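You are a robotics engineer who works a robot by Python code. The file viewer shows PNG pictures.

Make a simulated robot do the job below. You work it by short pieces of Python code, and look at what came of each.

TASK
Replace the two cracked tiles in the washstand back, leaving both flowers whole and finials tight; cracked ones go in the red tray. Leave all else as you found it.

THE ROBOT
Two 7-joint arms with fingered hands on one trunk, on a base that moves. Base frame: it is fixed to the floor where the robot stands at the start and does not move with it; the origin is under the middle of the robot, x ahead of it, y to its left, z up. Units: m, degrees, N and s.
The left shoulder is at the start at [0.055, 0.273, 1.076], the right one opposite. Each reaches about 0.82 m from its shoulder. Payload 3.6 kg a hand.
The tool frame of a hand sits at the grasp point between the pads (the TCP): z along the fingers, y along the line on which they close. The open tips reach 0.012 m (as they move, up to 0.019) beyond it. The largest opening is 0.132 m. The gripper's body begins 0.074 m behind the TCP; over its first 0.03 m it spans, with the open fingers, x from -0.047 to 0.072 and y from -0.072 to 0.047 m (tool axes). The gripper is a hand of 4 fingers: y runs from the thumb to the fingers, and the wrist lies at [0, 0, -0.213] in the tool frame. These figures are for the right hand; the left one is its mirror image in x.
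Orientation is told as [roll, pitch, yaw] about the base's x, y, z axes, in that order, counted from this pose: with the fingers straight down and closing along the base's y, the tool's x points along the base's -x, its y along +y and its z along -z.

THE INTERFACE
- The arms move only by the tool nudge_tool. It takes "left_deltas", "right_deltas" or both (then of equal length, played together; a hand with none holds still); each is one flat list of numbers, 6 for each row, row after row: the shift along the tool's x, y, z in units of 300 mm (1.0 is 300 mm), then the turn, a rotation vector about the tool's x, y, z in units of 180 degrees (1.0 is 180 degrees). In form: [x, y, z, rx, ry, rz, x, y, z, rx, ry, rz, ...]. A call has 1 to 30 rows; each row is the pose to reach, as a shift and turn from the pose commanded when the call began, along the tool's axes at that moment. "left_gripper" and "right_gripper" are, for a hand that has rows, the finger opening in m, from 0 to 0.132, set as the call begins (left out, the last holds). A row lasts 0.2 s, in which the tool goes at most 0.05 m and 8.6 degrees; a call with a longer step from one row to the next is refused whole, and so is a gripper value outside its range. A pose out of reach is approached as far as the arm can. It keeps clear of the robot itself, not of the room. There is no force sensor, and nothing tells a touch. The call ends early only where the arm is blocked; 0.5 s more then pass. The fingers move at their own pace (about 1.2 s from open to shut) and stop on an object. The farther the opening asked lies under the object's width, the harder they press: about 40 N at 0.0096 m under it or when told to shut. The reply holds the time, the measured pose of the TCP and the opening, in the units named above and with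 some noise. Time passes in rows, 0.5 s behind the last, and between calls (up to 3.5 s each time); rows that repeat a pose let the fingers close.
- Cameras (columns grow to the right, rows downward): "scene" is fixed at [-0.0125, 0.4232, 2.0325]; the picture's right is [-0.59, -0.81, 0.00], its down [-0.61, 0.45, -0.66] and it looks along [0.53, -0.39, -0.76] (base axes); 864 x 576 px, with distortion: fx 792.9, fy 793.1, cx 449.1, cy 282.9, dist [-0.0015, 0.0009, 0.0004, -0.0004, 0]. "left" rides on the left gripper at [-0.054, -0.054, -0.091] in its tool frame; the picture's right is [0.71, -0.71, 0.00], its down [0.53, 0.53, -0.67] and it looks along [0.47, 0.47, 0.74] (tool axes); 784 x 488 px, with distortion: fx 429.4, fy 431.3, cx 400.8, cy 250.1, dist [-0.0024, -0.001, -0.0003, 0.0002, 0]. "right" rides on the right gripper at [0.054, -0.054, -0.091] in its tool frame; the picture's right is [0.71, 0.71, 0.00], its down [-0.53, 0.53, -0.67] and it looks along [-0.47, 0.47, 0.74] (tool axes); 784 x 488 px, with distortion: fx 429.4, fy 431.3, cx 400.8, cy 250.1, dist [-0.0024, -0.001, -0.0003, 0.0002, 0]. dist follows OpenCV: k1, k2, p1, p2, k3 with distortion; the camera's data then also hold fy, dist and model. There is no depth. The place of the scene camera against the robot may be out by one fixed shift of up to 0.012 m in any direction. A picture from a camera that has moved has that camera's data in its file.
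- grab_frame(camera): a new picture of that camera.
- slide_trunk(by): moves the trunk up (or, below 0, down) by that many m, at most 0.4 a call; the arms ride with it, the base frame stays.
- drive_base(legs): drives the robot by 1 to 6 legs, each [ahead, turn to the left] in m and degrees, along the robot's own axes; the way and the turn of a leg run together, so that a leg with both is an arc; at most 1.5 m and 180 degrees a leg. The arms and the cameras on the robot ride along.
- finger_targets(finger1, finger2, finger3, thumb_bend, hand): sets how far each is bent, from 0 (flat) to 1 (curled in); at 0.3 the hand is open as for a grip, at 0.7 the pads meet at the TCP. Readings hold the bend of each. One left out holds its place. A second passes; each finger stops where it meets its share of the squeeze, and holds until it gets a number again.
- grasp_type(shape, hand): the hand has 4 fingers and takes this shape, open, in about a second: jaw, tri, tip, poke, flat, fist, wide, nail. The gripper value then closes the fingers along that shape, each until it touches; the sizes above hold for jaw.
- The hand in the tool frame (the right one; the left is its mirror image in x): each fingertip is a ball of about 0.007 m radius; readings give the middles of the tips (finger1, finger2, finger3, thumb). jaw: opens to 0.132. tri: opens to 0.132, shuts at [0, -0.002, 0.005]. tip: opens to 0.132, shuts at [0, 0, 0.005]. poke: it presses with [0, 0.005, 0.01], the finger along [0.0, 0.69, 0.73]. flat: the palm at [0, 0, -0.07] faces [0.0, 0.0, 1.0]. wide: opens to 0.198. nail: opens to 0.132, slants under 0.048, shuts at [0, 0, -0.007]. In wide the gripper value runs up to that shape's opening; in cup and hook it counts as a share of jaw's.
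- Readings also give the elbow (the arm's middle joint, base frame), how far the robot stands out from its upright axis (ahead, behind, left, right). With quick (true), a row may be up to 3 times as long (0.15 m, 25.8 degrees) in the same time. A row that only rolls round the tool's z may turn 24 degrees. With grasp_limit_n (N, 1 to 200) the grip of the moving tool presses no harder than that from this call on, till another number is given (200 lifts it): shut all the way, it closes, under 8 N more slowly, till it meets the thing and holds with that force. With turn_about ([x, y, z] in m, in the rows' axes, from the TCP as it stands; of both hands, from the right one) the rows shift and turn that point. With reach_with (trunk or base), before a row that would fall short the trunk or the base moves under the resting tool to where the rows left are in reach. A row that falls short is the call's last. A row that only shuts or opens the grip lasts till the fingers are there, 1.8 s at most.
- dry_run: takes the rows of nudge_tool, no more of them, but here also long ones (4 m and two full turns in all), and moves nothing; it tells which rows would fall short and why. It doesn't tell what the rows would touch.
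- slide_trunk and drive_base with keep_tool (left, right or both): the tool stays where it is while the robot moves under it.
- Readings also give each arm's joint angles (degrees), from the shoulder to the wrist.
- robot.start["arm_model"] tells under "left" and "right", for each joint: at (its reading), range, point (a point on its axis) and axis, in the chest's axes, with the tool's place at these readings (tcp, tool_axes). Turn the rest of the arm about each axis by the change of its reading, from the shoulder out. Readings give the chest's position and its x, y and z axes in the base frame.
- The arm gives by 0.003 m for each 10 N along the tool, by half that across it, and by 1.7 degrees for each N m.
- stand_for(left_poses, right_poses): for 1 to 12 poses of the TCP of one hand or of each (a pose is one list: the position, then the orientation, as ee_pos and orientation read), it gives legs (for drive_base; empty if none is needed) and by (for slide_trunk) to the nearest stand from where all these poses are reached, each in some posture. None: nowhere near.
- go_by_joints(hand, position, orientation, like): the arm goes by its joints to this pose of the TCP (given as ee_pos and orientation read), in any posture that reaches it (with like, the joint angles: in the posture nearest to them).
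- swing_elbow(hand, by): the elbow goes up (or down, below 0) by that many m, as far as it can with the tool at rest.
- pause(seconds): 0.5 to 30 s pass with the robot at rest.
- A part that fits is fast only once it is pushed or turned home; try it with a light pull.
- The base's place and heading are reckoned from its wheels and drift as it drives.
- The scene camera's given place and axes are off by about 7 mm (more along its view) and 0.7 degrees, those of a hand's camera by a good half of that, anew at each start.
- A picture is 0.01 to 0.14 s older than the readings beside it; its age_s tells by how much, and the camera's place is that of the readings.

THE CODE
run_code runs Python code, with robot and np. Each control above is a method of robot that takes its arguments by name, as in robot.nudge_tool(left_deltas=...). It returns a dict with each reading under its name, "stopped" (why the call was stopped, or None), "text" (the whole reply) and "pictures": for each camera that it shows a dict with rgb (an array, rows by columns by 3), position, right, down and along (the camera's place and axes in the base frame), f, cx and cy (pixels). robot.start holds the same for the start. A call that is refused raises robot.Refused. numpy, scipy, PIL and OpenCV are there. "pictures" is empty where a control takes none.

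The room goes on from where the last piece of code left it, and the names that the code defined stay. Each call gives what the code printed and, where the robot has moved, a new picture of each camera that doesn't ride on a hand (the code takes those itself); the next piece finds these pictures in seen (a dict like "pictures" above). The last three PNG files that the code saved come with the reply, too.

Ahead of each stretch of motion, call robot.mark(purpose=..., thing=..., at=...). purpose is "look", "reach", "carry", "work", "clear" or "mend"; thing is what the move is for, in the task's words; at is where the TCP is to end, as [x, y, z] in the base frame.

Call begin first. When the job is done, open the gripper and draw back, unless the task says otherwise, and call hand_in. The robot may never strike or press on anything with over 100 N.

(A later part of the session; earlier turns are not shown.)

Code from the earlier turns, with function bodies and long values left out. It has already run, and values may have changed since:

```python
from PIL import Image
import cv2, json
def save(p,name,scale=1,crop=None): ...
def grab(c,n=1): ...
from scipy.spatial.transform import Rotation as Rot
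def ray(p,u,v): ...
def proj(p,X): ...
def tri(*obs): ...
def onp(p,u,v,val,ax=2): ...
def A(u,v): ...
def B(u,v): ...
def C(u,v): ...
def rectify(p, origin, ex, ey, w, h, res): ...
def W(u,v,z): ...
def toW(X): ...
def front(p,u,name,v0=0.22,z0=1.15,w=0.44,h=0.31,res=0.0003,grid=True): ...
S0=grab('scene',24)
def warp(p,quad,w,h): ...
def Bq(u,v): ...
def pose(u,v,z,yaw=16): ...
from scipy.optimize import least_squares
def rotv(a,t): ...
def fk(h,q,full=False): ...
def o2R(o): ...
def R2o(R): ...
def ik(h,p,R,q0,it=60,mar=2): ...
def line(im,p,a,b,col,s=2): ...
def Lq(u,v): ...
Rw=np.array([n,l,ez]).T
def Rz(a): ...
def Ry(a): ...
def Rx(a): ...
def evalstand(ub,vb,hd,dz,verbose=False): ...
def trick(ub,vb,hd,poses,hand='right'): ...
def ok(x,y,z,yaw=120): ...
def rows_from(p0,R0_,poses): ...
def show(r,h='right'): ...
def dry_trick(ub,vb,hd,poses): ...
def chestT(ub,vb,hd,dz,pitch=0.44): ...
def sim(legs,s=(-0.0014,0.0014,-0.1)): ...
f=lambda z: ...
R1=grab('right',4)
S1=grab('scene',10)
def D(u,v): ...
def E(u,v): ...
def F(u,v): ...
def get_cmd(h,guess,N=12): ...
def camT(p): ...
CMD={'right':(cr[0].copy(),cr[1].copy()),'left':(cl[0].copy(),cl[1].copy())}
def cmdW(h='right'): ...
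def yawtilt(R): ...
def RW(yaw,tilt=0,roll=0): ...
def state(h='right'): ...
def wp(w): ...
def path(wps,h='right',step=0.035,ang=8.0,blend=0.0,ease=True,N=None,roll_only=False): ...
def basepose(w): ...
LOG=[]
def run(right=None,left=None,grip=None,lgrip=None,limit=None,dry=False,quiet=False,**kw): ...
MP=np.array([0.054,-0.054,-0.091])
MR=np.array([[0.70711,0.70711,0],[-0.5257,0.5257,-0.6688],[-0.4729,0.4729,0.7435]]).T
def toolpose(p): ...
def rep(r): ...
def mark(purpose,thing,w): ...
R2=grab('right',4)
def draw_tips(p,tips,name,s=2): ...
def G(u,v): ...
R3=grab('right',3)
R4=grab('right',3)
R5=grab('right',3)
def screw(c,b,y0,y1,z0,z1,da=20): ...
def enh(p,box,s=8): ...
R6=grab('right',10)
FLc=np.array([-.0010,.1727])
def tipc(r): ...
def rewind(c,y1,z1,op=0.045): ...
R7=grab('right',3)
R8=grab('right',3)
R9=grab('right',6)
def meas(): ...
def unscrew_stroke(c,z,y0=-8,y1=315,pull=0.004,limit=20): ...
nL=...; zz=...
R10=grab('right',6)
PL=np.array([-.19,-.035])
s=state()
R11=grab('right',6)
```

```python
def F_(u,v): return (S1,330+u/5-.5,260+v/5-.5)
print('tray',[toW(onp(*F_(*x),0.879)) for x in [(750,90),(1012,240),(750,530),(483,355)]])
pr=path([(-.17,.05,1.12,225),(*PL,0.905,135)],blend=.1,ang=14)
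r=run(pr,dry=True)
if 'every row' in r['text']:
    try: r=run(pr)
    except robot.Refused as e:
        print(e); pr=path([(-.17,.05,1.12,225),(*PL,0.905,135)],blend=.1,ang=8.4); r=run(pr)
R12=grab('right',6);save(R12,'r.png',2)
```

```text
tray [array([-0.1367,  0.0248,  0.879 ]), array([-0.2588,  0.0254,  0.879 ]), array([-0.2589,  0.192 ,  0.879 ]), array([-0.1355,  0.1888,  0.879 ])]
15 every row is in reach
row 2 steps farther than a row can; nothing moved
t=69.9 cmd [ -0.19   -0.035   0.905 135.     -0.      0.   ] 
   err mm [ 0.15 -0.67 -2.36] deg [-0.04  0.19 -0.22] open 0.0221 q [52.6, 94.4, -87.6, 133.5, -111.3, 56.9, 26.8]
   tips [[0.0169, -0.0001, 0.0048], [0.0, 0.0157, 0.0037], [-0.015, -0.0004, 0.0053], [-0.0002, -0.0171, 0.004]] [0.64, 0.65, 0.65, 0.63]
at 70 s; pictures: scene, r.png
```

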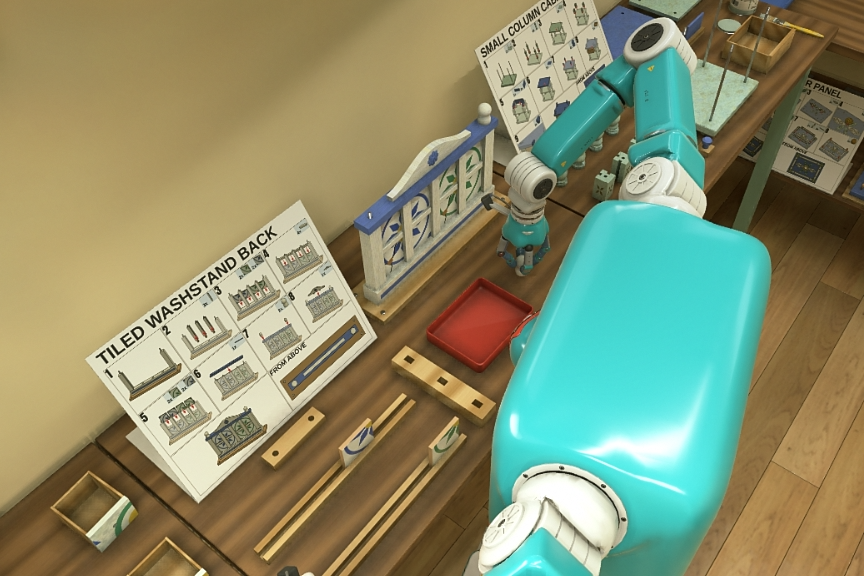

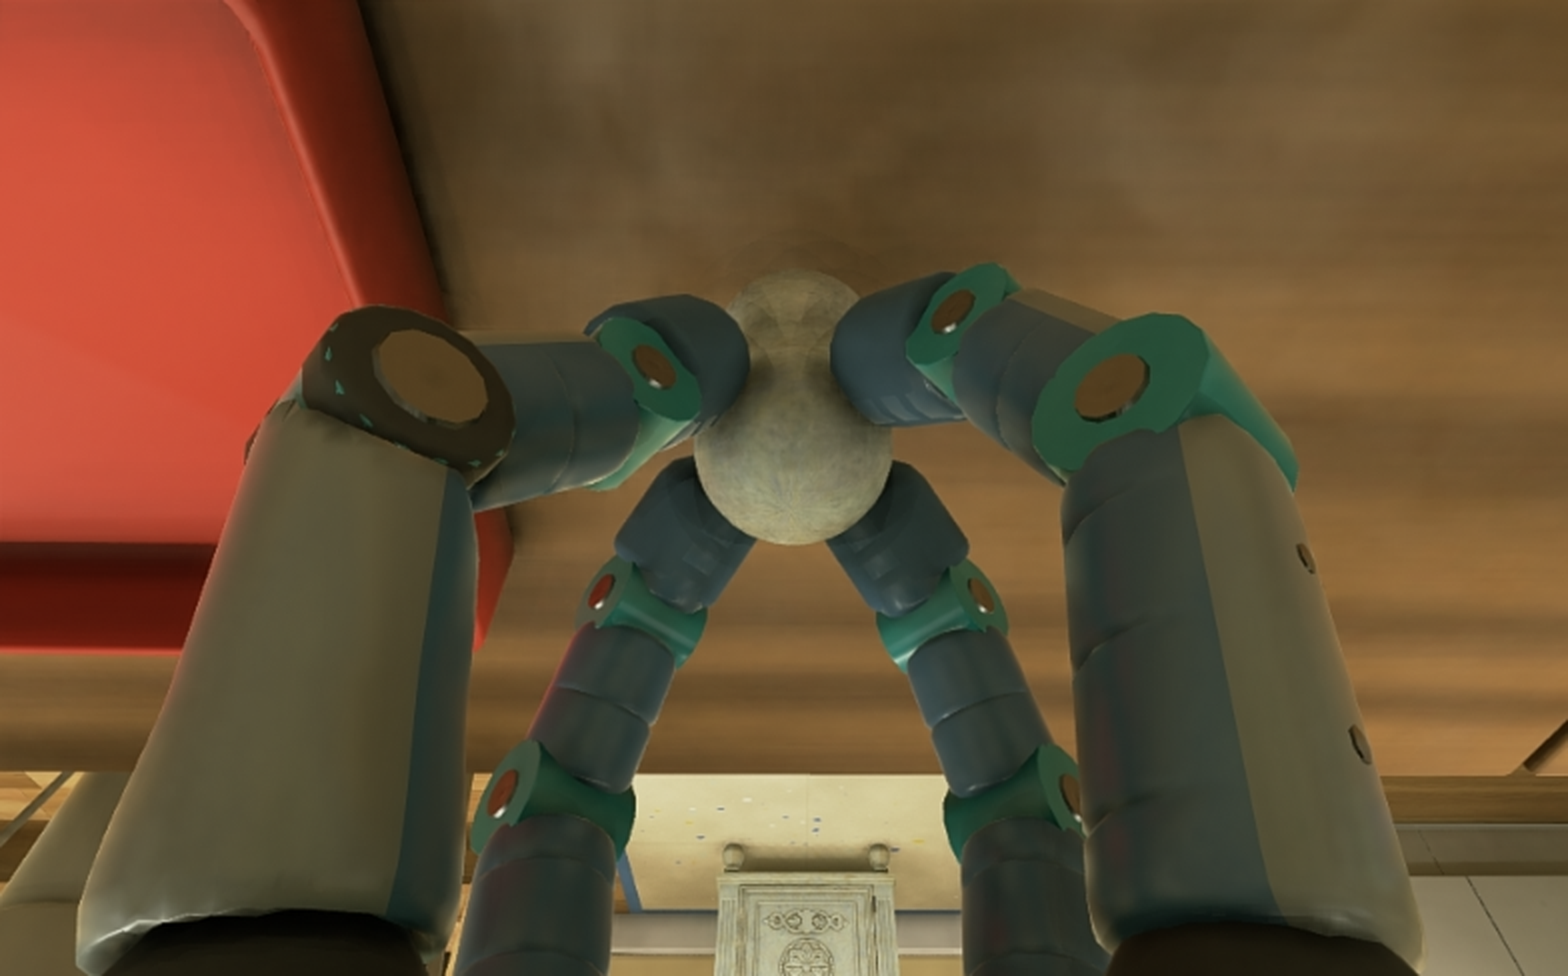

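```python
PICS=dict(R1=R1,R2=R2,R3=R3,R4=R4,R5=R5,R6=R6,R7=R7,R8=R8,R9=R9,R10=R10,R11=R11,R12=R12,S=S0)
OBS=[]
def ob(pic,name,u,v,s=2,off=(0,0),w=1): OBS.append((pic,name,off[0]+u/s-.5,off[1]+v/s-.5,w))
for nme,(u,v) in dict(crestFL=(615,1052),crestBL=(541,1089),railFLt=(977,1275),railFLb=(978,1210),screwFL=(1086,614),baseFL=(1162,630),boardBR=(1243,682),ballL=(785,1383)).items(): ob('R1',nme,u,v,4,(130,0))
for nme,(u,v) in dict(boardTR=(455,713),rh1=(854,453),sq3=(855,248),sq2=(983,188)).items(): ob('R1',nme,u,v,1.6)
for pic,d in dict(R2=dict(crestBL=(545,93),railFLt=(944,240),railFLb=(937,205),boardTR=(783,735),ballL=(801,298)),
  R3=dict(crestFL=(503,150),crestBL=(466,230),boardTR=(820,901),rh1=(1480,258),ballL=(797,453)),
  R4=dict(crestFL=(512,153),crestBL=(474,233),boardTR=(824,897),rh1=(1480,260)),
  R5=dict(crestFL=(1077,127),crestBL=(1000,68),screwBL=(676,36),blueFL=(775,753),blueFR=(850,693)),
  R6=dict(railFLt=(955,246),railFLb=(945,205)),
  R7=dict(crestFL=(490,120),crestBL=(445,201),boardTR=(793,903),rh1=(1462,275),rh2=(1549,377)),
  R9=dict(railFLt=(950,232),railFLb=(938,190)),
  R11=dict(railFLt=(919,134),railFLb=(912,108),crestFL=(517,208),crestBL=(530,275))).items():
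    for nme,(u,v) in d.items(): ob(pic,nme,u,v)
for nme,(u,v) in dict(screwFL=(257,1335),baseFL=(265,1390),ballL=(175,692),railFLt=(172,843),railFLb=(176,871),crestFL=(311,652),crestBL=(281,631),screwBL=(93,1227)).items(): ob('S',nme,u,v,6,(340,90))
for nme,(u,v) in dict(rh1=(285,553),rh2=(142,694),boardBR=(549,232)).items(): ob('S',nme,u,v,4,(240,280))
for nme,(u,v) in dict(sq3=(396,497),sq2=(562,606)).items(): ob('S',nme,u,v,5,(330,260))
ob('S','boardTR',880,38,4,(80,190))
def camof(p,mount,dn=np.zeros(6)):
    # returns camera centre and axes in W
    if p['f']>700:
        c,M=camT(p);return toW(c)+mount[6:9],Rot.from_rotvec(mount[9:12]).as_matrix()@Rw.T@M
    t,Rt=toolpose(p);Rt=Rot.from_rotvec(dn[3:]).as_matrix()@Rw.T@Rt
    return toW(t)+dn[:3]+Rt@(MP+mount[:3]),Rt@MR@Rot.from_rotvec(mount[3:6]).as_matrix()
def pj(p,cam,X):
    d=(np.atleast_2d(X)-cam[0])@cam[1];x=d[:,0]/d[:,2];y=d[:,1]/d[:,2];k=p['dist'];r2=x*x+y*y;f=1+k[0]*r2+k[1]*r2*r2
    xd=x*f+2*k[2]*x*y+k[3]*(r2+2*x*x);yd=y*f+k[2]*(r2+2*y*y)+2*k[3]*x*y
    return np.c_[p['cx']+p['f']*xd,p['cy']+p['fy']*yd]
def BA(verbose=True):
    names=sorted({o[1] for o in OBS if sum(q[1]==o[1] for q in OBS)>1});obs=[o for o in OBS if o[1] in names]
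    pics=sorted({o[0] for o in obs if o[0]!='S'})
    X0=np.array([toW(tri(*[(PICS[o[0]],o[2],o[3]) for o in obs if o[1]==nm])[0]) for nm in names])
    def unpack(x): return x[:12],dict(zip(pics,x[12:12+6*len(pics)].reshape(-1,6))),dict(zip(names,x[12+6*len(pics):].reshape(-1,3)))
    def res(x):
        m,dn,X=unpack(x);cams={k:camof(PICS[k],m,dn.get(k,np.zeros(6))) for k in pics+['S']}
        r=[(pj(PICS[o[0]],cams[o[0]],X[o[1]])[0]-o[2:4])*o[4]/0.6 for o in obs]
        r+=[m[:3]/.003,m[3:6]/.006,m[6:9]/.012,m[9:]/.015]+[np.r_[d[:3]/.0005,d[3:]/.0015] for d in dn.values()]
        return np.concatenate(r)
    s=least_squares(res,np.r_[np.zeros(12+6*len(pics)),X0.ravel()],x_scale=1e-3,loss='soft_l1',f_scale=2)
    m,dn,X=unpack(s.x);C_=np.linalg.inv(s.jac.T@s.jac);sd=np.sqrt(np.diag(C_))
    if verbose:
        print('mount mm',m[:3]*1e3,'deg',np.degrees(m[3:6]),'sd',sd[:3]*1e3,np.degrees(sd[3:6]));print('scene',m[6:9]*1e3,np.degrees(m[9:]))
        for i,nm in enumerate(names): print(nm,X[nm],(sd[12+6*len(pics)+3*i:][:3]*1e3).round(1))
        for k,d in dn.items(): print(k,(d[:3]*1e3).round(2),np.degrees(d[3:]).round(2))
        rr=s.fun[:2*len(obs)].reshape(-1,2)*.6
        print('rms',rr.std(),[(o[0],o[1],r.round(1)) for o,r in zip(obs,rr) if np.abs(r).max()>1.1])
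    return m,dn,X
MOUNT,DN,PTS=BA()
```

```text
mount mm [-0.8735  3.3645 -0.1392] deg [-0.3224 -0.0703 -0.0519] sd [0.6064 0.6752 2.9473] [0.1828 0.1985 0.208 ]
scene [ 0.0964 -6.0559 -2.0507] [ 0.3169 -0.2349 -0.0664]
ballL [-0.0029  0.172   1.106 ] [0.5 0.5 3.1]
baseFL [-0.0511  0.2157  0.8696] [1.2 1.2 4.1]
boardBR [-0.0594  0.2463  0.8583] [1.2 1.3 4.1]
boardTR [0.0884 0.2418 1.1183] [1.1 0.9 3.2]
crestBL [0.0041 0.1213 1.0863] [0.4 0.4 3.1]
crestFL [-0.009   0.1213  1.0857] [0.4 0.4 3.1]
railFLb [-0.0191  0.1959  1.0621] [0.5 0.4 3.2]
railFLt [-0.0186  0.196   1.0762] [0.5 0.4 3.2]
rh1 [-0.0903  0.4487  0.8728] [1.4 2.  4. ]
rh2 [-0.0899  0.5319  0.8722] [1.7 2.4 4.1]
screwBL [0.0325 0.2009 0.8733] [1.  1.  4.4]
screwFL [-0.0369  0.2014  0.8711] [1.2 1.1 4.1]
sq2 [-0.2263  0.2618  0.8845] [1.4 1.6 3.9]
sq3 [-0.151   0.2615  0.8848] [1.2 1.4 3.9]
R1 [-0.12 -0.09  0.07] [ 0.05  0.01 -0.04]
R11 [ 0.66  0.23 -0.25] [ 0.01 -0.02 -0.01]
R2 [-0.26  0.01 -0.07] [-0.01  0.03 -0.03]
R3 [-0.32 -0.06 -0.26] [0.03 0.03 0.02]
R4 [ 0.19 -0.94  0.11] [-0.04 -0.01  0.01]
R5 [-0.06  0.31 -0.03] [ 0.    0.   -0.02]
R6 [-0.67 -0.05 -0.26] [-0.01  0.01  0.01]
R7 [0.06 0.18 0.48] [-0.06 -0.05  0.08]
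R9 [0.58 0.21 0.24] [ 0.01 -0.01 -0.01]
rms 0.4219914032883159 [('R1', 'boardTR', array([-2.2,  0.5]))]
at 70 s; pictures: none, as the robot has not moved
```

```python
def tips_img(p,tips,m,s=3,box=(250,70,550,340)):
    im=cv2.resize(p['rgb'],None,fx=s,fy=s,interpolation=cv2.INTER_CUBIC)
    for dz,col in [(-.003,(255,0,0)),(0,(255,255,0)),(.003,(0,255,255))]:
        cam=(MP+m[:3]+[0,0,dz],MR@Rot.from_rotvec(m[3:6]).as_matrix())
        for T_ in tips:
            u=(pj(p,cam,T_)[0]+.5)*s;d=((np.array(T_)-cam[0])@cam[1])[2]
            cv2.circle(im,(int(u[0]*16),int(u[1]*16)),int(0.007*p['f']/d*s*16),col,1,cv2.LINE_AA,4)
    return im[box[1]*s:box[3]*s,box[0]*s:box[2]*s]
Image.fromarray(tips_img(R2,[[.037,0,.005],[0,.037,.005],[-.037,0,.005],[0,-.0365,.005]],MOUNT,4)).save('a.png')
Image.fromarray(tips_img(R7,[[.0295,0,.005],[0,.0295,.005],[-.0295,0,.005],[0,-.030,.005]],MOUNT,4)).save('b.png')
```

```text
at 70 s; pictures: a.png, b.png
```

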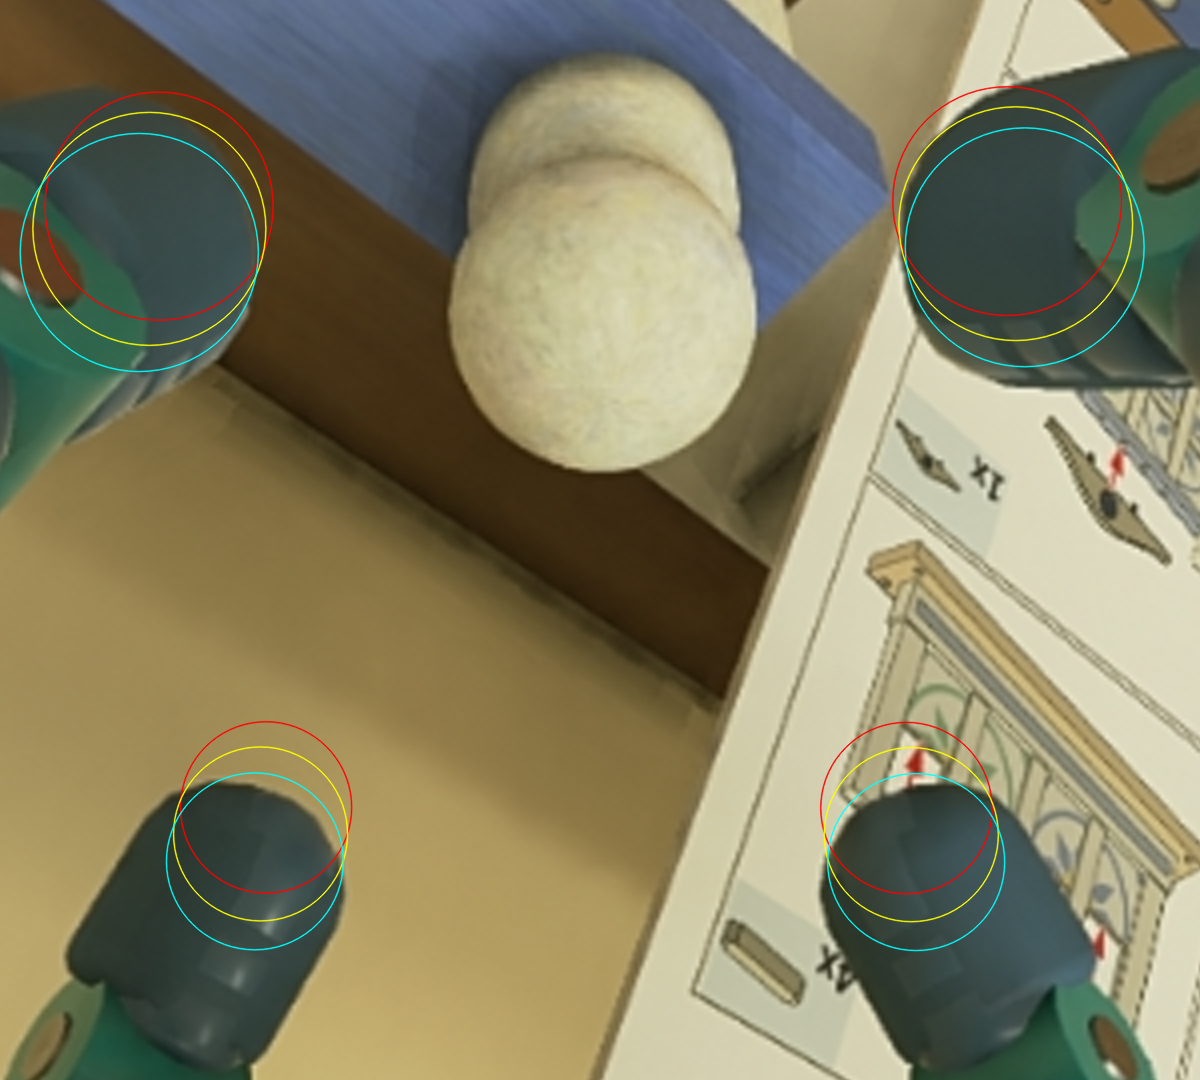

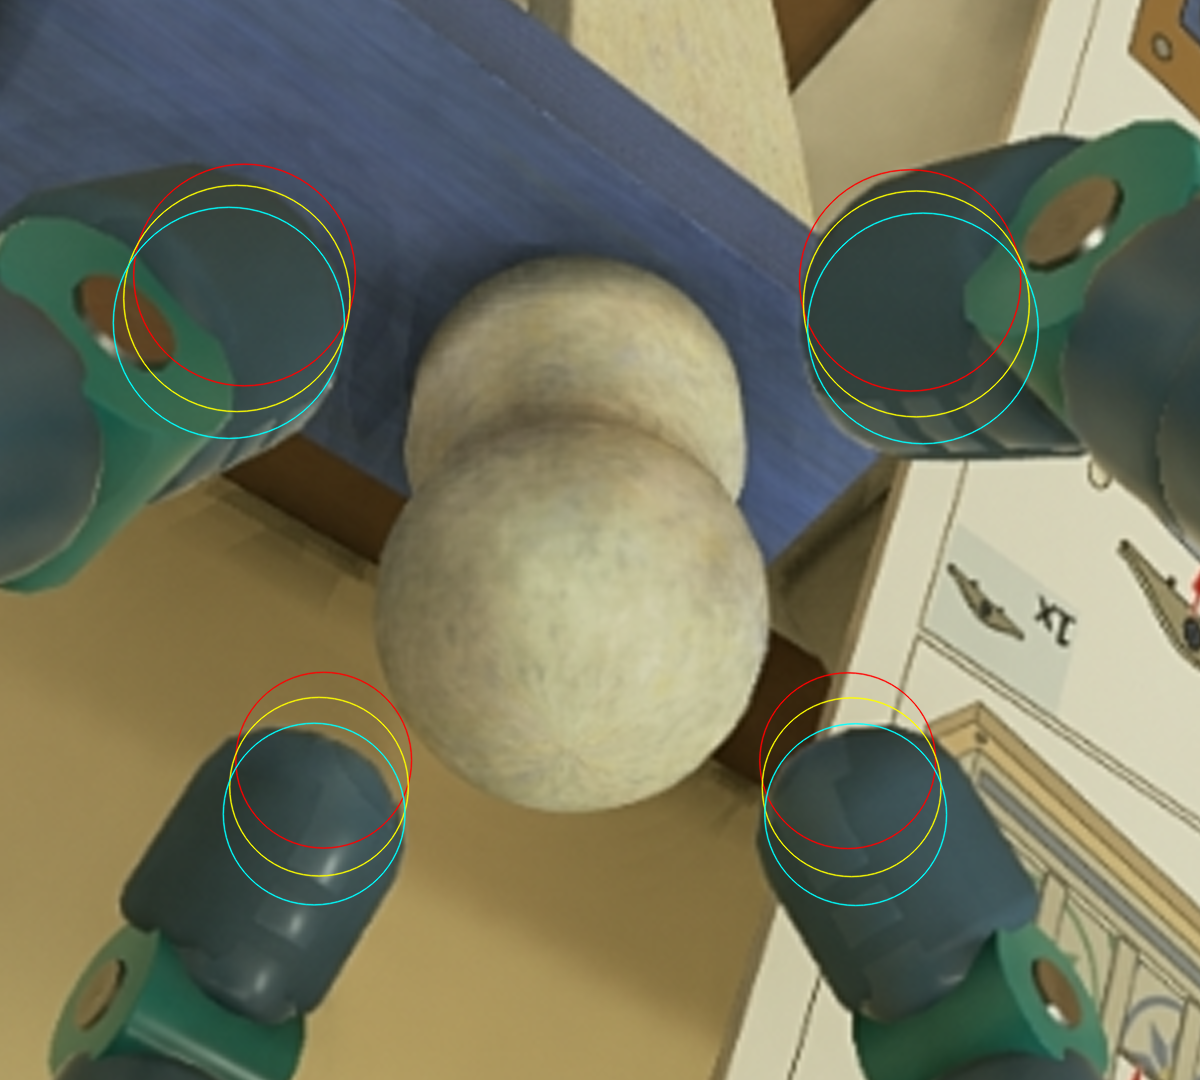

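```python
import inspect
src_fix=True
def BA(verbose=True):
    names=sorted({o[1] for o in OBS if sum(q[1]==o[1] for q in OBS)>1});obs=[o for o in OBS if o[1] in names]
    pics=sorted({o[0] for o in obs if o[0]!='S'})
    X0=np.array([toW(tri(*[(PICS[o[0]],o[2],o[3]) for o in obs if o[1]==nm])[0]) for nm in names])
    def unpack(x): return x[:12],dict(zip(pics,x[12:12+6*len(pics)].reshape(-1,6))),dict(zip(names,x[12+6*len(pics):].reshape(-1,3)))
    def res(x):
        m,dn,X=unpack(x);cams={k:camof(PICS[k],m,dn.get(k,np.zeros(6))) for k in pics+['S']}
        r=[(pj(PICS[o[0]],cams[o[0]],X[o[1]])[0]-o[2:4])*o[4]/0.6 for o in obs]
        r+=[m[:2]/.003,[(m[2]-.0033)/.0005],m[3:6]/.006,m[6:9]/.012,m[9:]/.015]+[np.r_[d[:3]/.0005,d[3:]/.0015] for d in dn.values()]
        return np.concatenate(r)
    s=least_squares(res,np.r_[np.zeros(12+6*len(pics)),X0.ravel()],x_scale=1e-3,loss='soft_l1',f_scale=2)
    m,dn,X=unpack(s.x);C_=np.linalg.inv(s.jac.T@s.jac);sd=np.sqrt(np.diag(C_))
    if verbose:
        print('mount mm',m[:3]*1e3,'deg',np.degrees(m[3:6]),'sd',sd[:3]*1e3,np.degrees(sd[3:6]));print('scene',m[6:9]*1e3,np.degrees(m[9:]))
        for i,nm in enumerate(names): print(nm,X[nm],(sd[12+6*len(pics)+3*i:][:3]*1e3).round(1))
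        rr=s.fun[:2*len(obs)].reshape(-1,2)*.6
        print('rms',rr.std(),[(o[0],o[1],r.round(1)) for o,r in zip(obs,rr) if np.abs(r).max()>1.1])
    return m,dn,X
MOUNT,DN,PTS=BA(False)
def bp(p,u,v,val,ax=2,s=1,off=(0,0),dn=np.zeros(6)):
    c,M=camof(p,MOUNT,dn);u=off[0]+u/s-(.5 if s!=1 else 0);v=off[1]+v/s-(.5 if s!=1 else 0)
    x=(u-p['cx'])/p['f'];y=(v-p['cy'])/p['fy'];k=p['dist'];r2=x*x+y*y;f=1+k[0]*r2+k[1]*r2*r2
    d=M@np.array([x/f,y/f,1]);return c+d*(val-c[ax])/d[ax]
print('ballR',bp(S0,869,119,PTS['ballL'][2],2,6,(340,90)),'ballL',PTS['ballL'])
print('railFRt',bp(S0,949,178,PTS['railFLt'][2],2,6,(340,90)),PTS['railFLt'],'railBLt',bp(S0,86,787,PTS['railFLt'][2],2,6,(340,90)))
print('screwFR',bp(S0,976,656,PTS['screwFL'][2],2,6,(340,90)),PTS['screwFL'])
r=run(path([(*PL,0.8825,135)],step=0.007))
R13=grab('right',4);save(R13,'r.png',2)
```

```text
ballR [-0.0052 -0.1574  1.1026] ballL [-0.0029  0.172   1.1026]
railFRt [-0.0212 -0.1806  1.0727] [-0.0187  0.196   1.0727] railBLt [0.0139 0.1953 1.0727]
screwFR [-0.0384 -0.187   0.8674] [-0.0369  0.2015  0.8674]
t=71.4 cmd [ -0.19    -0.035    0.8825 135.      -0.       0.    ] 
   err mm [-0.82  0.44 -2.07] deg [ 0.14  0.13 -0.19] open 0.0219 q [50.1, 91.4, -88.4, 131.0, -114.7, 55.4, 28.1]
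   tips [[0.0169, -0.0001, 0.0048], [-0.0005, 0.0158, 0.0053], [-0.015, -0.0004, 0.0053], [0.0, -0.0154, 0.0049]] [0.64, 0.65, 0.65, 0.63]
at 71 s; pictures: scene, r.png
```

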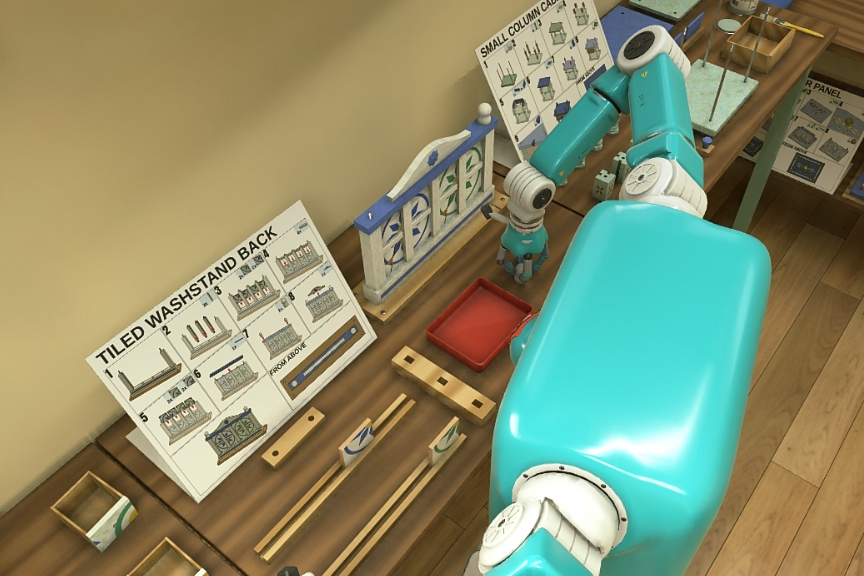

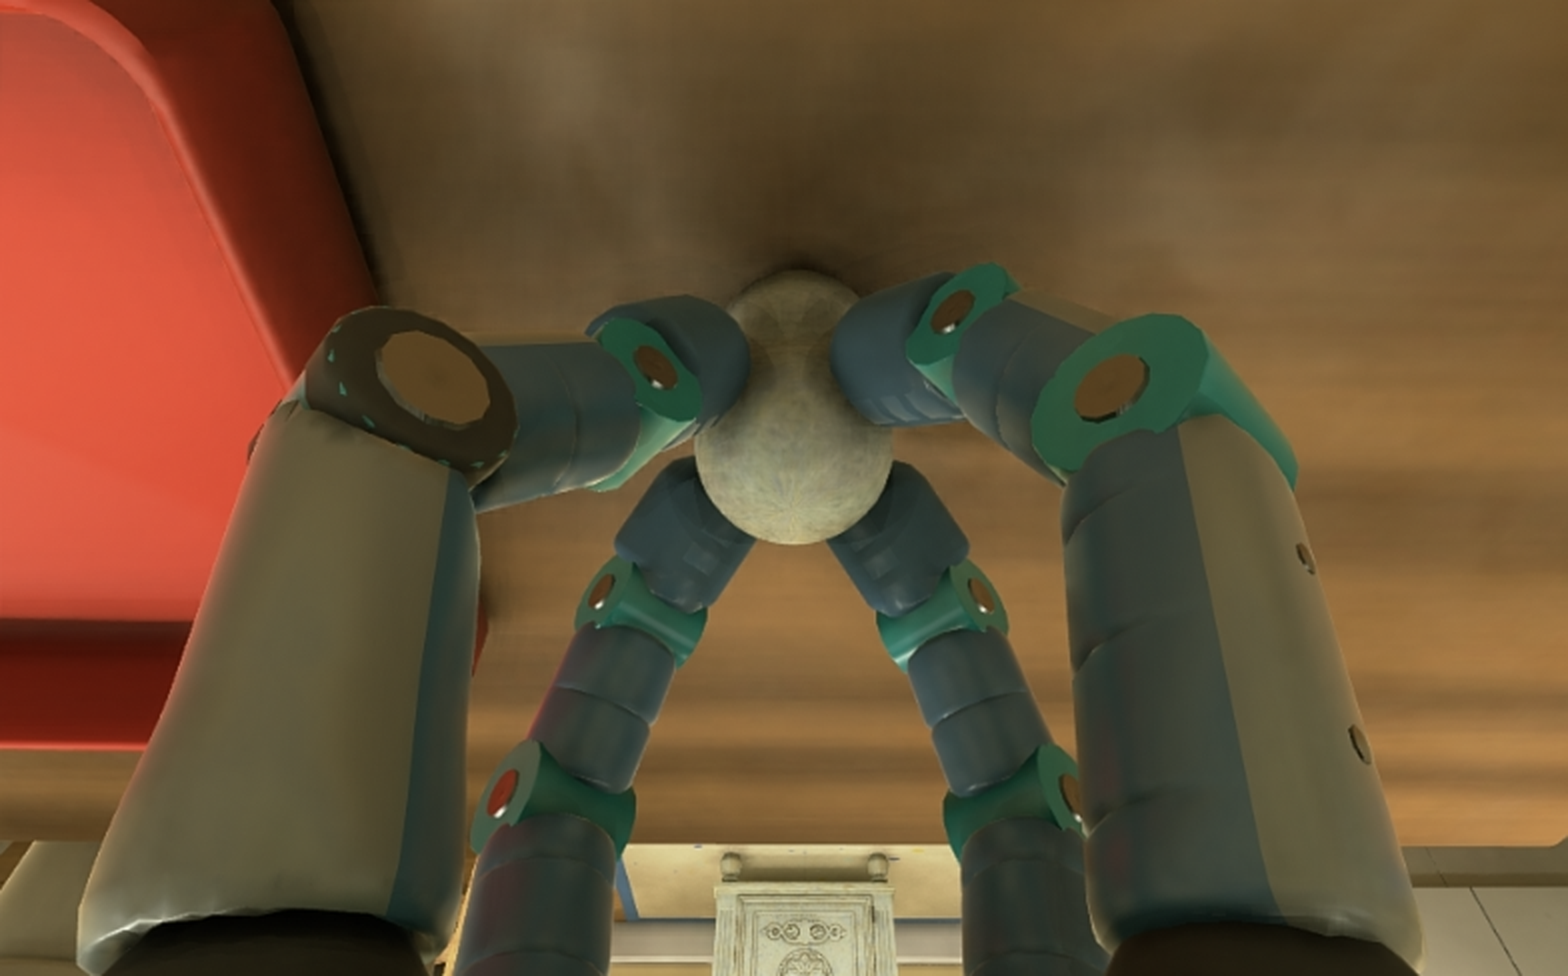

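```python
def go(wps,grip=None,limit=None,pre=0,quiet=False,**k):
    pr=[state()]*pre+path(wps,**k)
    r=robot.dry_run(right_deltas=rows_from(*CMD['right'],[basepose(w) for w in (pr if len(pr)<=30 else [pr[int(i)] for i in np.linspace(0,len(pr)-1,30)])]))
    if 'every row' not in r['text']: print('NOT RUN',r['text']); raise RuntimeError('dry run')
    return run(pr,grip=grip,limit=limit,quiet=quiet)
FRc=np.array([-.0037,-.158])
mark('clear','left finial',(*PL,0.93))
w=wp((*PL,0.881,135))
r=run([w,w,w],grip=0.045); PLm=meas(); print(PLm)
R14=grab('right',3)
mark('reach','right finial',(*FRc,1.106))
r=go([(*PL,0.96,120),(-.13,-.12,1.16,10),(*FRc,1.155,-50)],blend=[.03,.07],ang=8.4)
R15=grab('right',6);save(R14,'a.png',1);save(R15,'r.png',2)
```

```text
t=72.5 cmd [ -0.19   -0.035   0.881 135.     -0.      0.   ] 
   err mm [-0.65 -1.25 -2.11] deg [ 0.15  0.08 -0.22] open 0.0451 q [49.9, 91.2, -88.4, 130.8, -115.0, 55.2, 28.1]
   tips [[0.0281, 0.0004, 0.0043], [0.0003, 0.0288, 0.0046], [-0.028, 0.0004, 0.0053], [-0.0003, -0.0293, 0.0047]] [0.57, 0.57, 0.57, 0.56]
[-0.1906 -0.0363  0.8789]
NOT RUN right hand would fall short: row 23, 24 (row 23: joint 7 at its end (1 is at the shoulder); short by 0.002 m and 27.0 degrees; another posture of the arm reaches the last pose; with reach_with the robot looks for a place from which the rows are in reach)
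right fingertips at the last pose, as now bent (base frame): [[0.926, -0.348, 1.15], [0.965, -0.34, 1.15], [0.972, -0.379, 1.15], [0.933, -0.388, 1.15]]
Traceback (most recent call last):
  File "code36", line 13, in <module>
    r=go([(*PL,0.96,120),(-.13,-.12,1.16,10),(*FRc,1.155,-50)],blend=[.03,.07],ang=8.4)
  File "code36", line 5, in go
    if 'every row' not in r['text']: print('NOT RUN',r['text']); raise RuntimeError('dry run')
                                                                 ^^^^^^^^^^^^^^^^^^^^^^^^^^^^^
RuntimeError: dry run
at 72 s; pictures: scene
```

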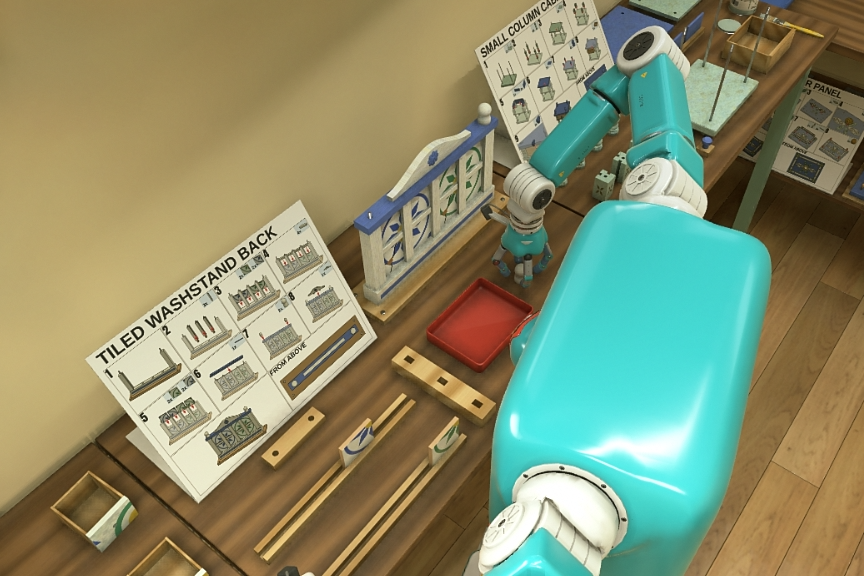

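```python
for y,ym in [(-50,30),(-40,30),(-35,40),(-25,40)]:
    print(y,end=' '); run(path([(*PL,0.96,120),(-.13,-.12,1.16,ym),(*FRc,1.155,y)],blend=[.03,.07],ang=8.4),dry=True)
def chain(rows,q0,r=None):
    r=r or LOG[-1]; c=np.array(r['chest position']);Rc=np.array(r['chest axes']).T;q=np.array(q0,float);out=[]
    for w in rows:
        p,R=basepose(w);q,e=ik('right',Rc.T@(p-c),Rc.T@R,q,mar=0);out.append(np.r_[q,e*1000])
    return np.array(out)
print(chain(path([(*PL,0.96,120),(-.13,-.12,1.16,10),(*FRc,1.155,-50)],blend=[.03,.07],ang=8.4),LOG[-1]['right_joint angles']).round(0)[::3])
```

```text
-50 24 right hand would fall short: row 23, 24 (row 23: joint 7 at its end (1 is at the shoulder); short by 0.001 m and 27.0 degrees; another posture of the arm reaches the last pose; with reach_with the robot looks for a place from which the rows are in reach)
right fingertips at the last pose, as now bent (base frame): [[0.926, -0.348, 1.15], [0.965, -0.34, 1.15], [0.972, -0.379, 1.15], [0.933, -0.388, 1.15]]
-40 23 every row is in reach
-35 22 every row is in reach
-25 21 every row is in reach
[[  51.   93.  -87.  132. -112.   56.   30.    0.]
 [  59.  104.  -81.  137.  -97.   63.   44.    0.]
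 [  63.  110.  -78.  135.  -87.   67.   60.    0.]
 [  67.  114.  -75.  131.  -78.   73.   77.    0.]
 [  71.  116.  -71.  125.  -73.   80.   95.    0.]
 [  72.  114.  -68.  116.  -70.   87.  115.    0.]
 [  73.  108.  -67.  105.  -72.   91.  135.    0.]
 [  74.  100.  -68.   91.  -75.   94.  153.    0.]]
at 72 s; pictures: scene
```

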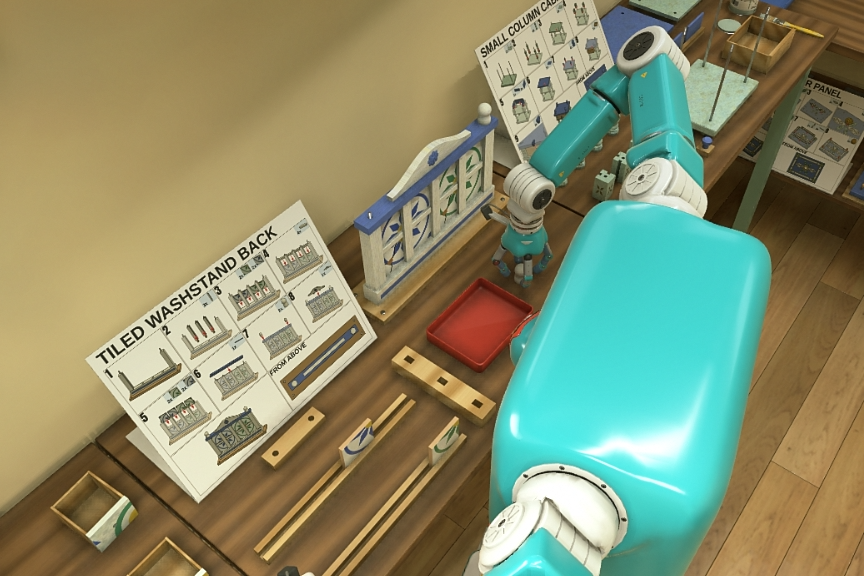

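```python
def rows_from(p0,R0_,poses):
    out=[];prev=np.zeros(3)
    for p,R in poses:
        rv=Rot.from_matrix(R0_.T@R).as_rotvec();a=np.linalg.norm(rv)
        if a>1e-6:
            c=[rv,rv*(a-2*np.pi)/a];rv=min(c,key=lambda x:np.linalg.norm(x-prev))
        prev=rv
        out+=list(R0_.T@(np.array(p)-p0)/0.3)+list(rv/np.pi)
    return [float(x) for x in out]
r=go([(*PL,0.96,120),(-.13,-.12,1.16,20),(*FRc,1.155,-45)],blend=[.03,.07],ang=8.4)
R15=grab('right',6);save(R14,'a.png',1);save(R15,'r.png',2)
```

```text
t=77.6 cmd [ -0.0037  -0.158    1.155  -45.      -0.       0.    ] 
   err mm [-0.08 -0.31 -0.81] deg [ 0.23 -0.    0.01] open 0.0459 q [77.7, 96.4, -71.4, 84.1, -75.7, 94.2, 155.5]
   tips [[0.0296, 0.0001, 0.005], [0.0003, 0.0288, 0.0046], [-0.029, 0.0007, 0.0053], [-0.0003, -0.0293, 0.0047]] [0.57, 0.56, 0.56, 0.56]
at 78 s; pictures: scene, a.png, r.png
```

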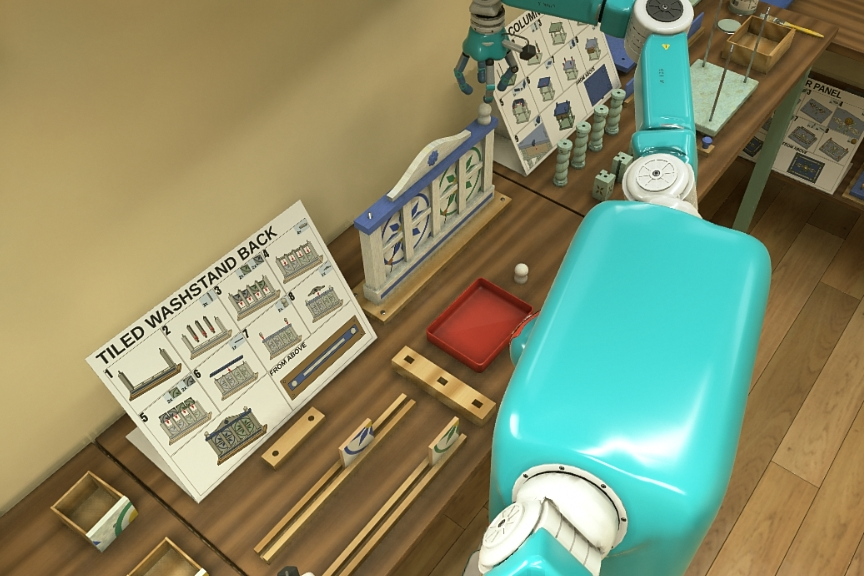

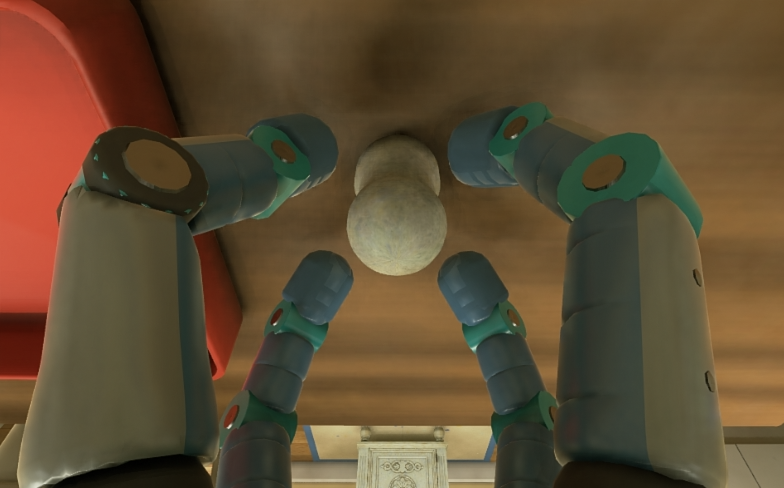

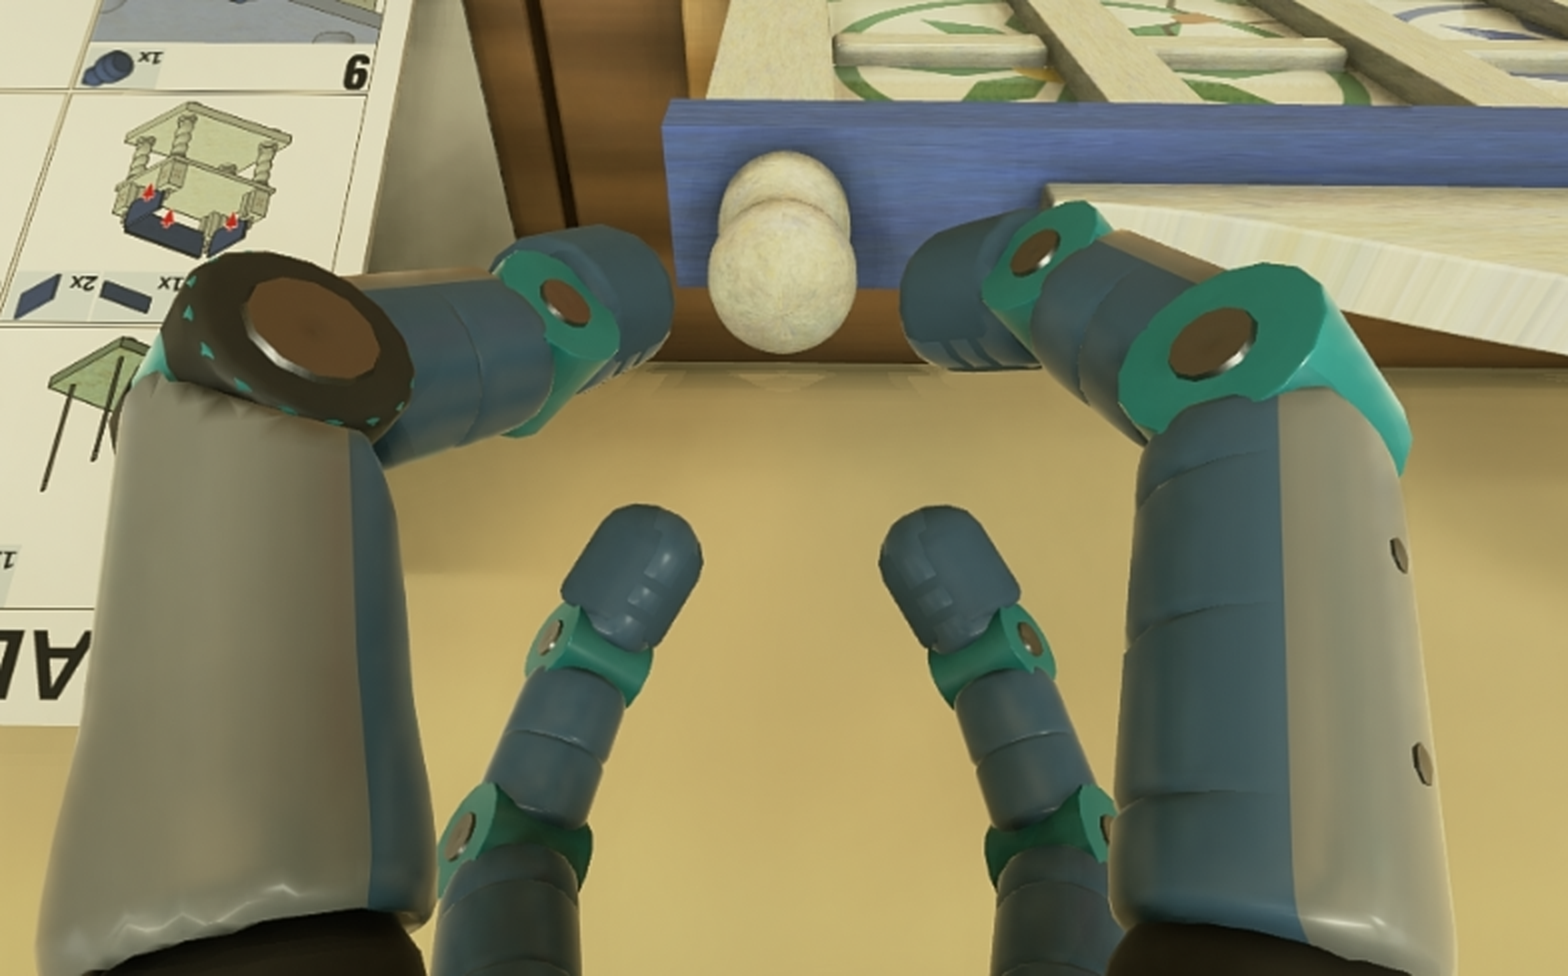

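```python
print(bp(R15,782,277,1.1026,2,2),bp(R15,663,127,1.0727,2,2),bp(R15,669,99,1.0586,2,2),bp(R15,680,288,1.0727,2,2))
x=bp(R15,782,277,1.1026,2,2)
FRc=x[:2]+np.array([.0008,.0003]);print(FRc)
r=go([(*FRc,1.1055,-50)],step=0.02,quiet=True)
R16=grab('right',3)
r=run([state()],grip=0,limit=35);b=tipc(r);print(b)
R17=grab('right',3);save(R16,'a.png',1);save(R17,'r.png',1.5)
```

```text
[-0.004  -0.1604  1.1026] [-0.0194 -0.1835  1.0727] [-0.02   -0.184   1.0586] [ 0.0144 -0.1834  1.0727]
[-0.0032 -0.1601]
t=80.8 cmd [ -0.0032  -0.1601   1.1055 -50.      -0.       0.    ] 
   err mm [-0.96 -0.72 -2.45] deg [ 0.09 -0.16  0.27] open 0.0231 q [72.0, 96.3, -73.4, 86.4, -76.0, 86.3, 160.7]
   tips [[0.0163, 0.0006, 0.0044], [-0.0001, 0.0169, 0.0037], [-0.0156, 0.0, 0.005], [-0.0003, -0.0148, 0.0043]] [0.65, 0.64, 0.65, 0.63]
[0.0003 0.001 ]
at 81 s; pictures: scene, a.png, r.png
```

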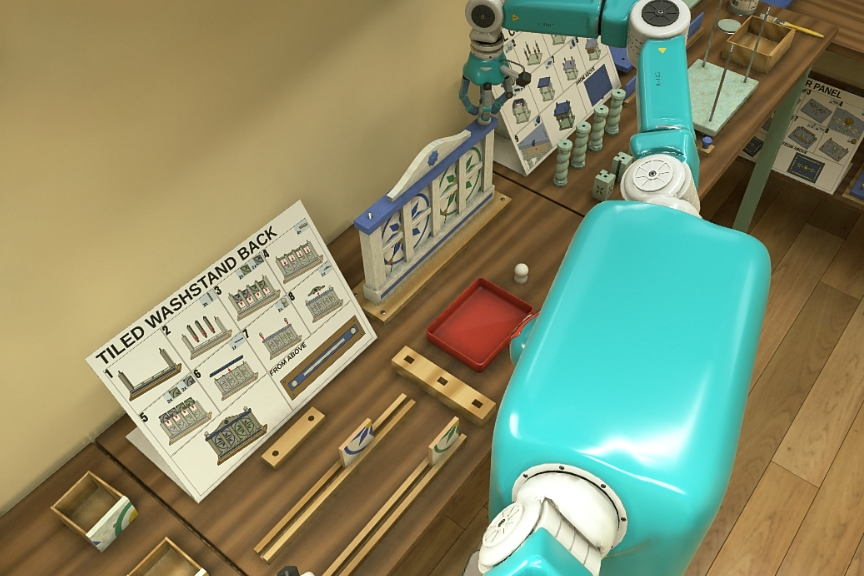

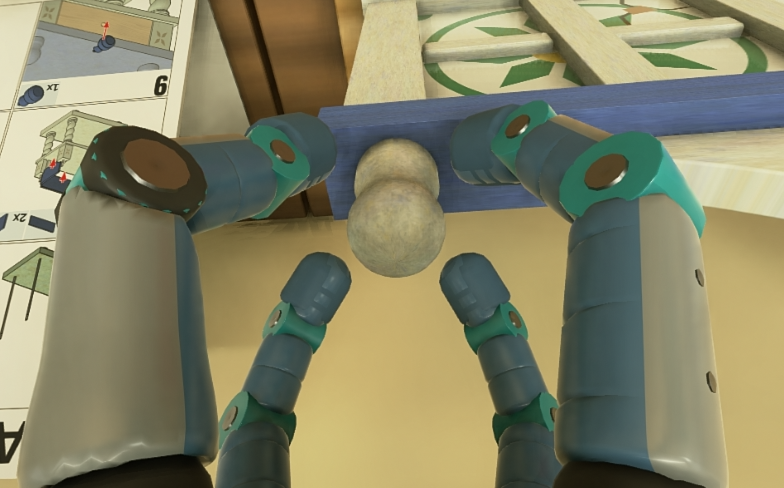

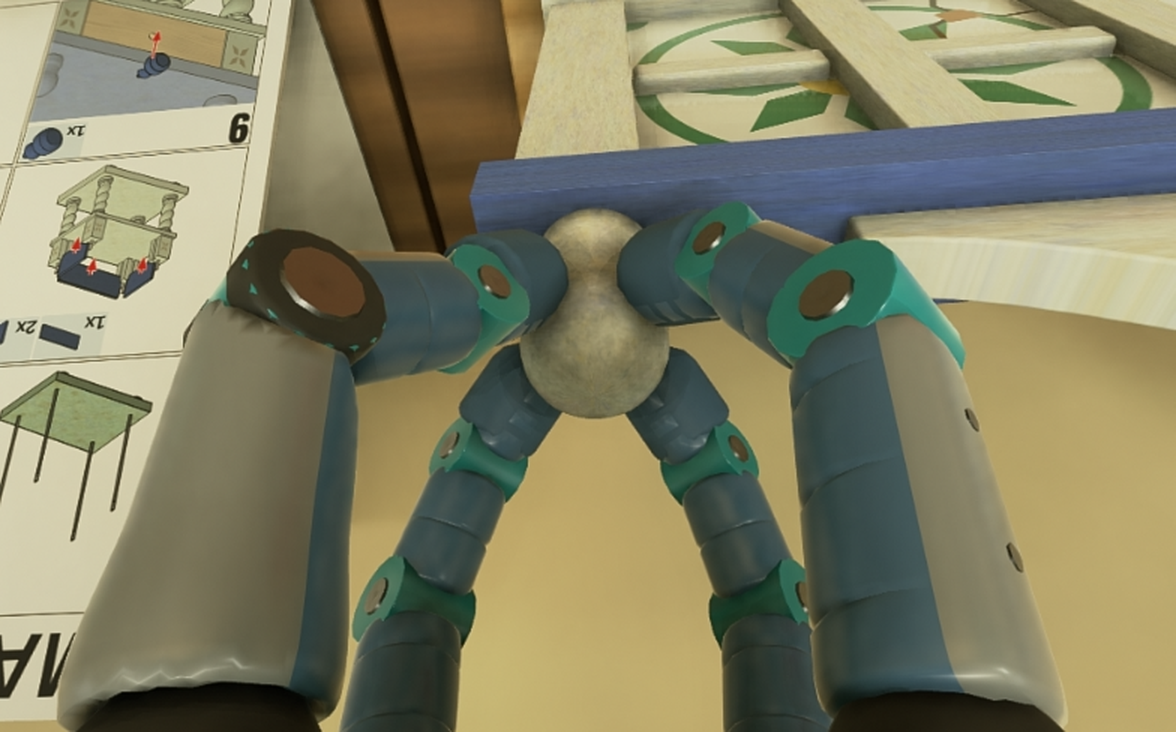

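```python
mark('work','right finial',(*FRc,1.106))
c=FRc+(RW(-50)@np.array([0.0002,.0006,0]))[:2]
r=run(screw(c,(.0002,.0006),-50,135,1.1055,1.1061,da=21)); R18=grab('right',5)
r=run(screw(c,(.0002,.0006),135,272,1.1061,1.1066,da=21)); R19=grab('right',5)
FRc=c; zz=1.1063; nR=1
if not r['stopped']:
  for k in range(4):
    d,r=unscrew_stroke(FRc,zz,-50,272,pull=0.0015 if k<2 else 0.004); nR+=1
    if d>0.003 or r['stopped']: break
    zz+=0.001
R20=grab('right',6);save(R18,'a.png',2);save(R20,'r.png',2);print(nR,zz)
```

```text
t=83.1 cmd [ -0.0026  -0.159    1.1061 135.      -0.       0.    ] 
   err mm [ 1.09 -0.24 -3.22] deg [0.15 0.08 0.1 ] open 0.0231 q [67.4, 95.6, -67.2, 86.1, -77.4, 87.9, -23.9]
   tips [[0.0163, 0.0006, 0.0044], [-0.0001, 0.0169, 0.0037], [-0.0156, 0.0, 0.005], [0.0, -0.0153, 0.0028]] [0.65, 0.64, 0.65, 0.63]
t=84.9 cmd [ -0.0034  -0.1598   1.1066 272.      -0.       0.    ] 
   err mm [-0.91 -1.13 -2.22] deg [0.34 0.07 0.09] open 0.023 q [62.0, 95.3, -60.9, 86.6, -78.6, 88.6, -160.5]
   tips [[0.0163, 0.0006, 0.0044], [-0.0001, 0.0169, 0.0037], [-0.0156, 0.0, 0.005], [-0.0002, -0.0143, 0.0041]] [0.65, 0.64, 0.65, 0.63]
t 95.0 b [0.65 0.8 ] m0 [-0.0039 -0.1611  1.1065] rise mm -0.42 lat [ 0.3022 -0.5497] 0.0223 [64.2, 95.2, -62.4, 85.9, -78.4, 89.6, -160.7] None
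t 105.6 b [0.25 0.35] m0 [-0.0031 -0.1605  1.1052] rise mm 2.38 lat [ 0.3225 -0.5161] 0.0211 [62.1, 95.0, -60.3, 86.1, -78.9, 89.4, -160.5] None
t 115.5 b [-0.2   0.55] m0 [-0.0034 -0.1609  1.1069] rise mm 2.02 lat [-0.8871 -0.3652] 0.0219 [63.3, 95.3, -61.0, 86.1, -78.5, 90.0, -160.5] None
t 125.4 b [-0.3  -0.25] m0 [-0.0037 -0.1605  1.1082] rise mm 3.55 lat [-0.4778 -0.945 ] 0.0209 [62.5, 95.1, -59.7, 85.8, -78.7, 90.5, -160.8] None
5 1.1092999999999997
at 125 s; pictures: scene, a.png, r.png
```

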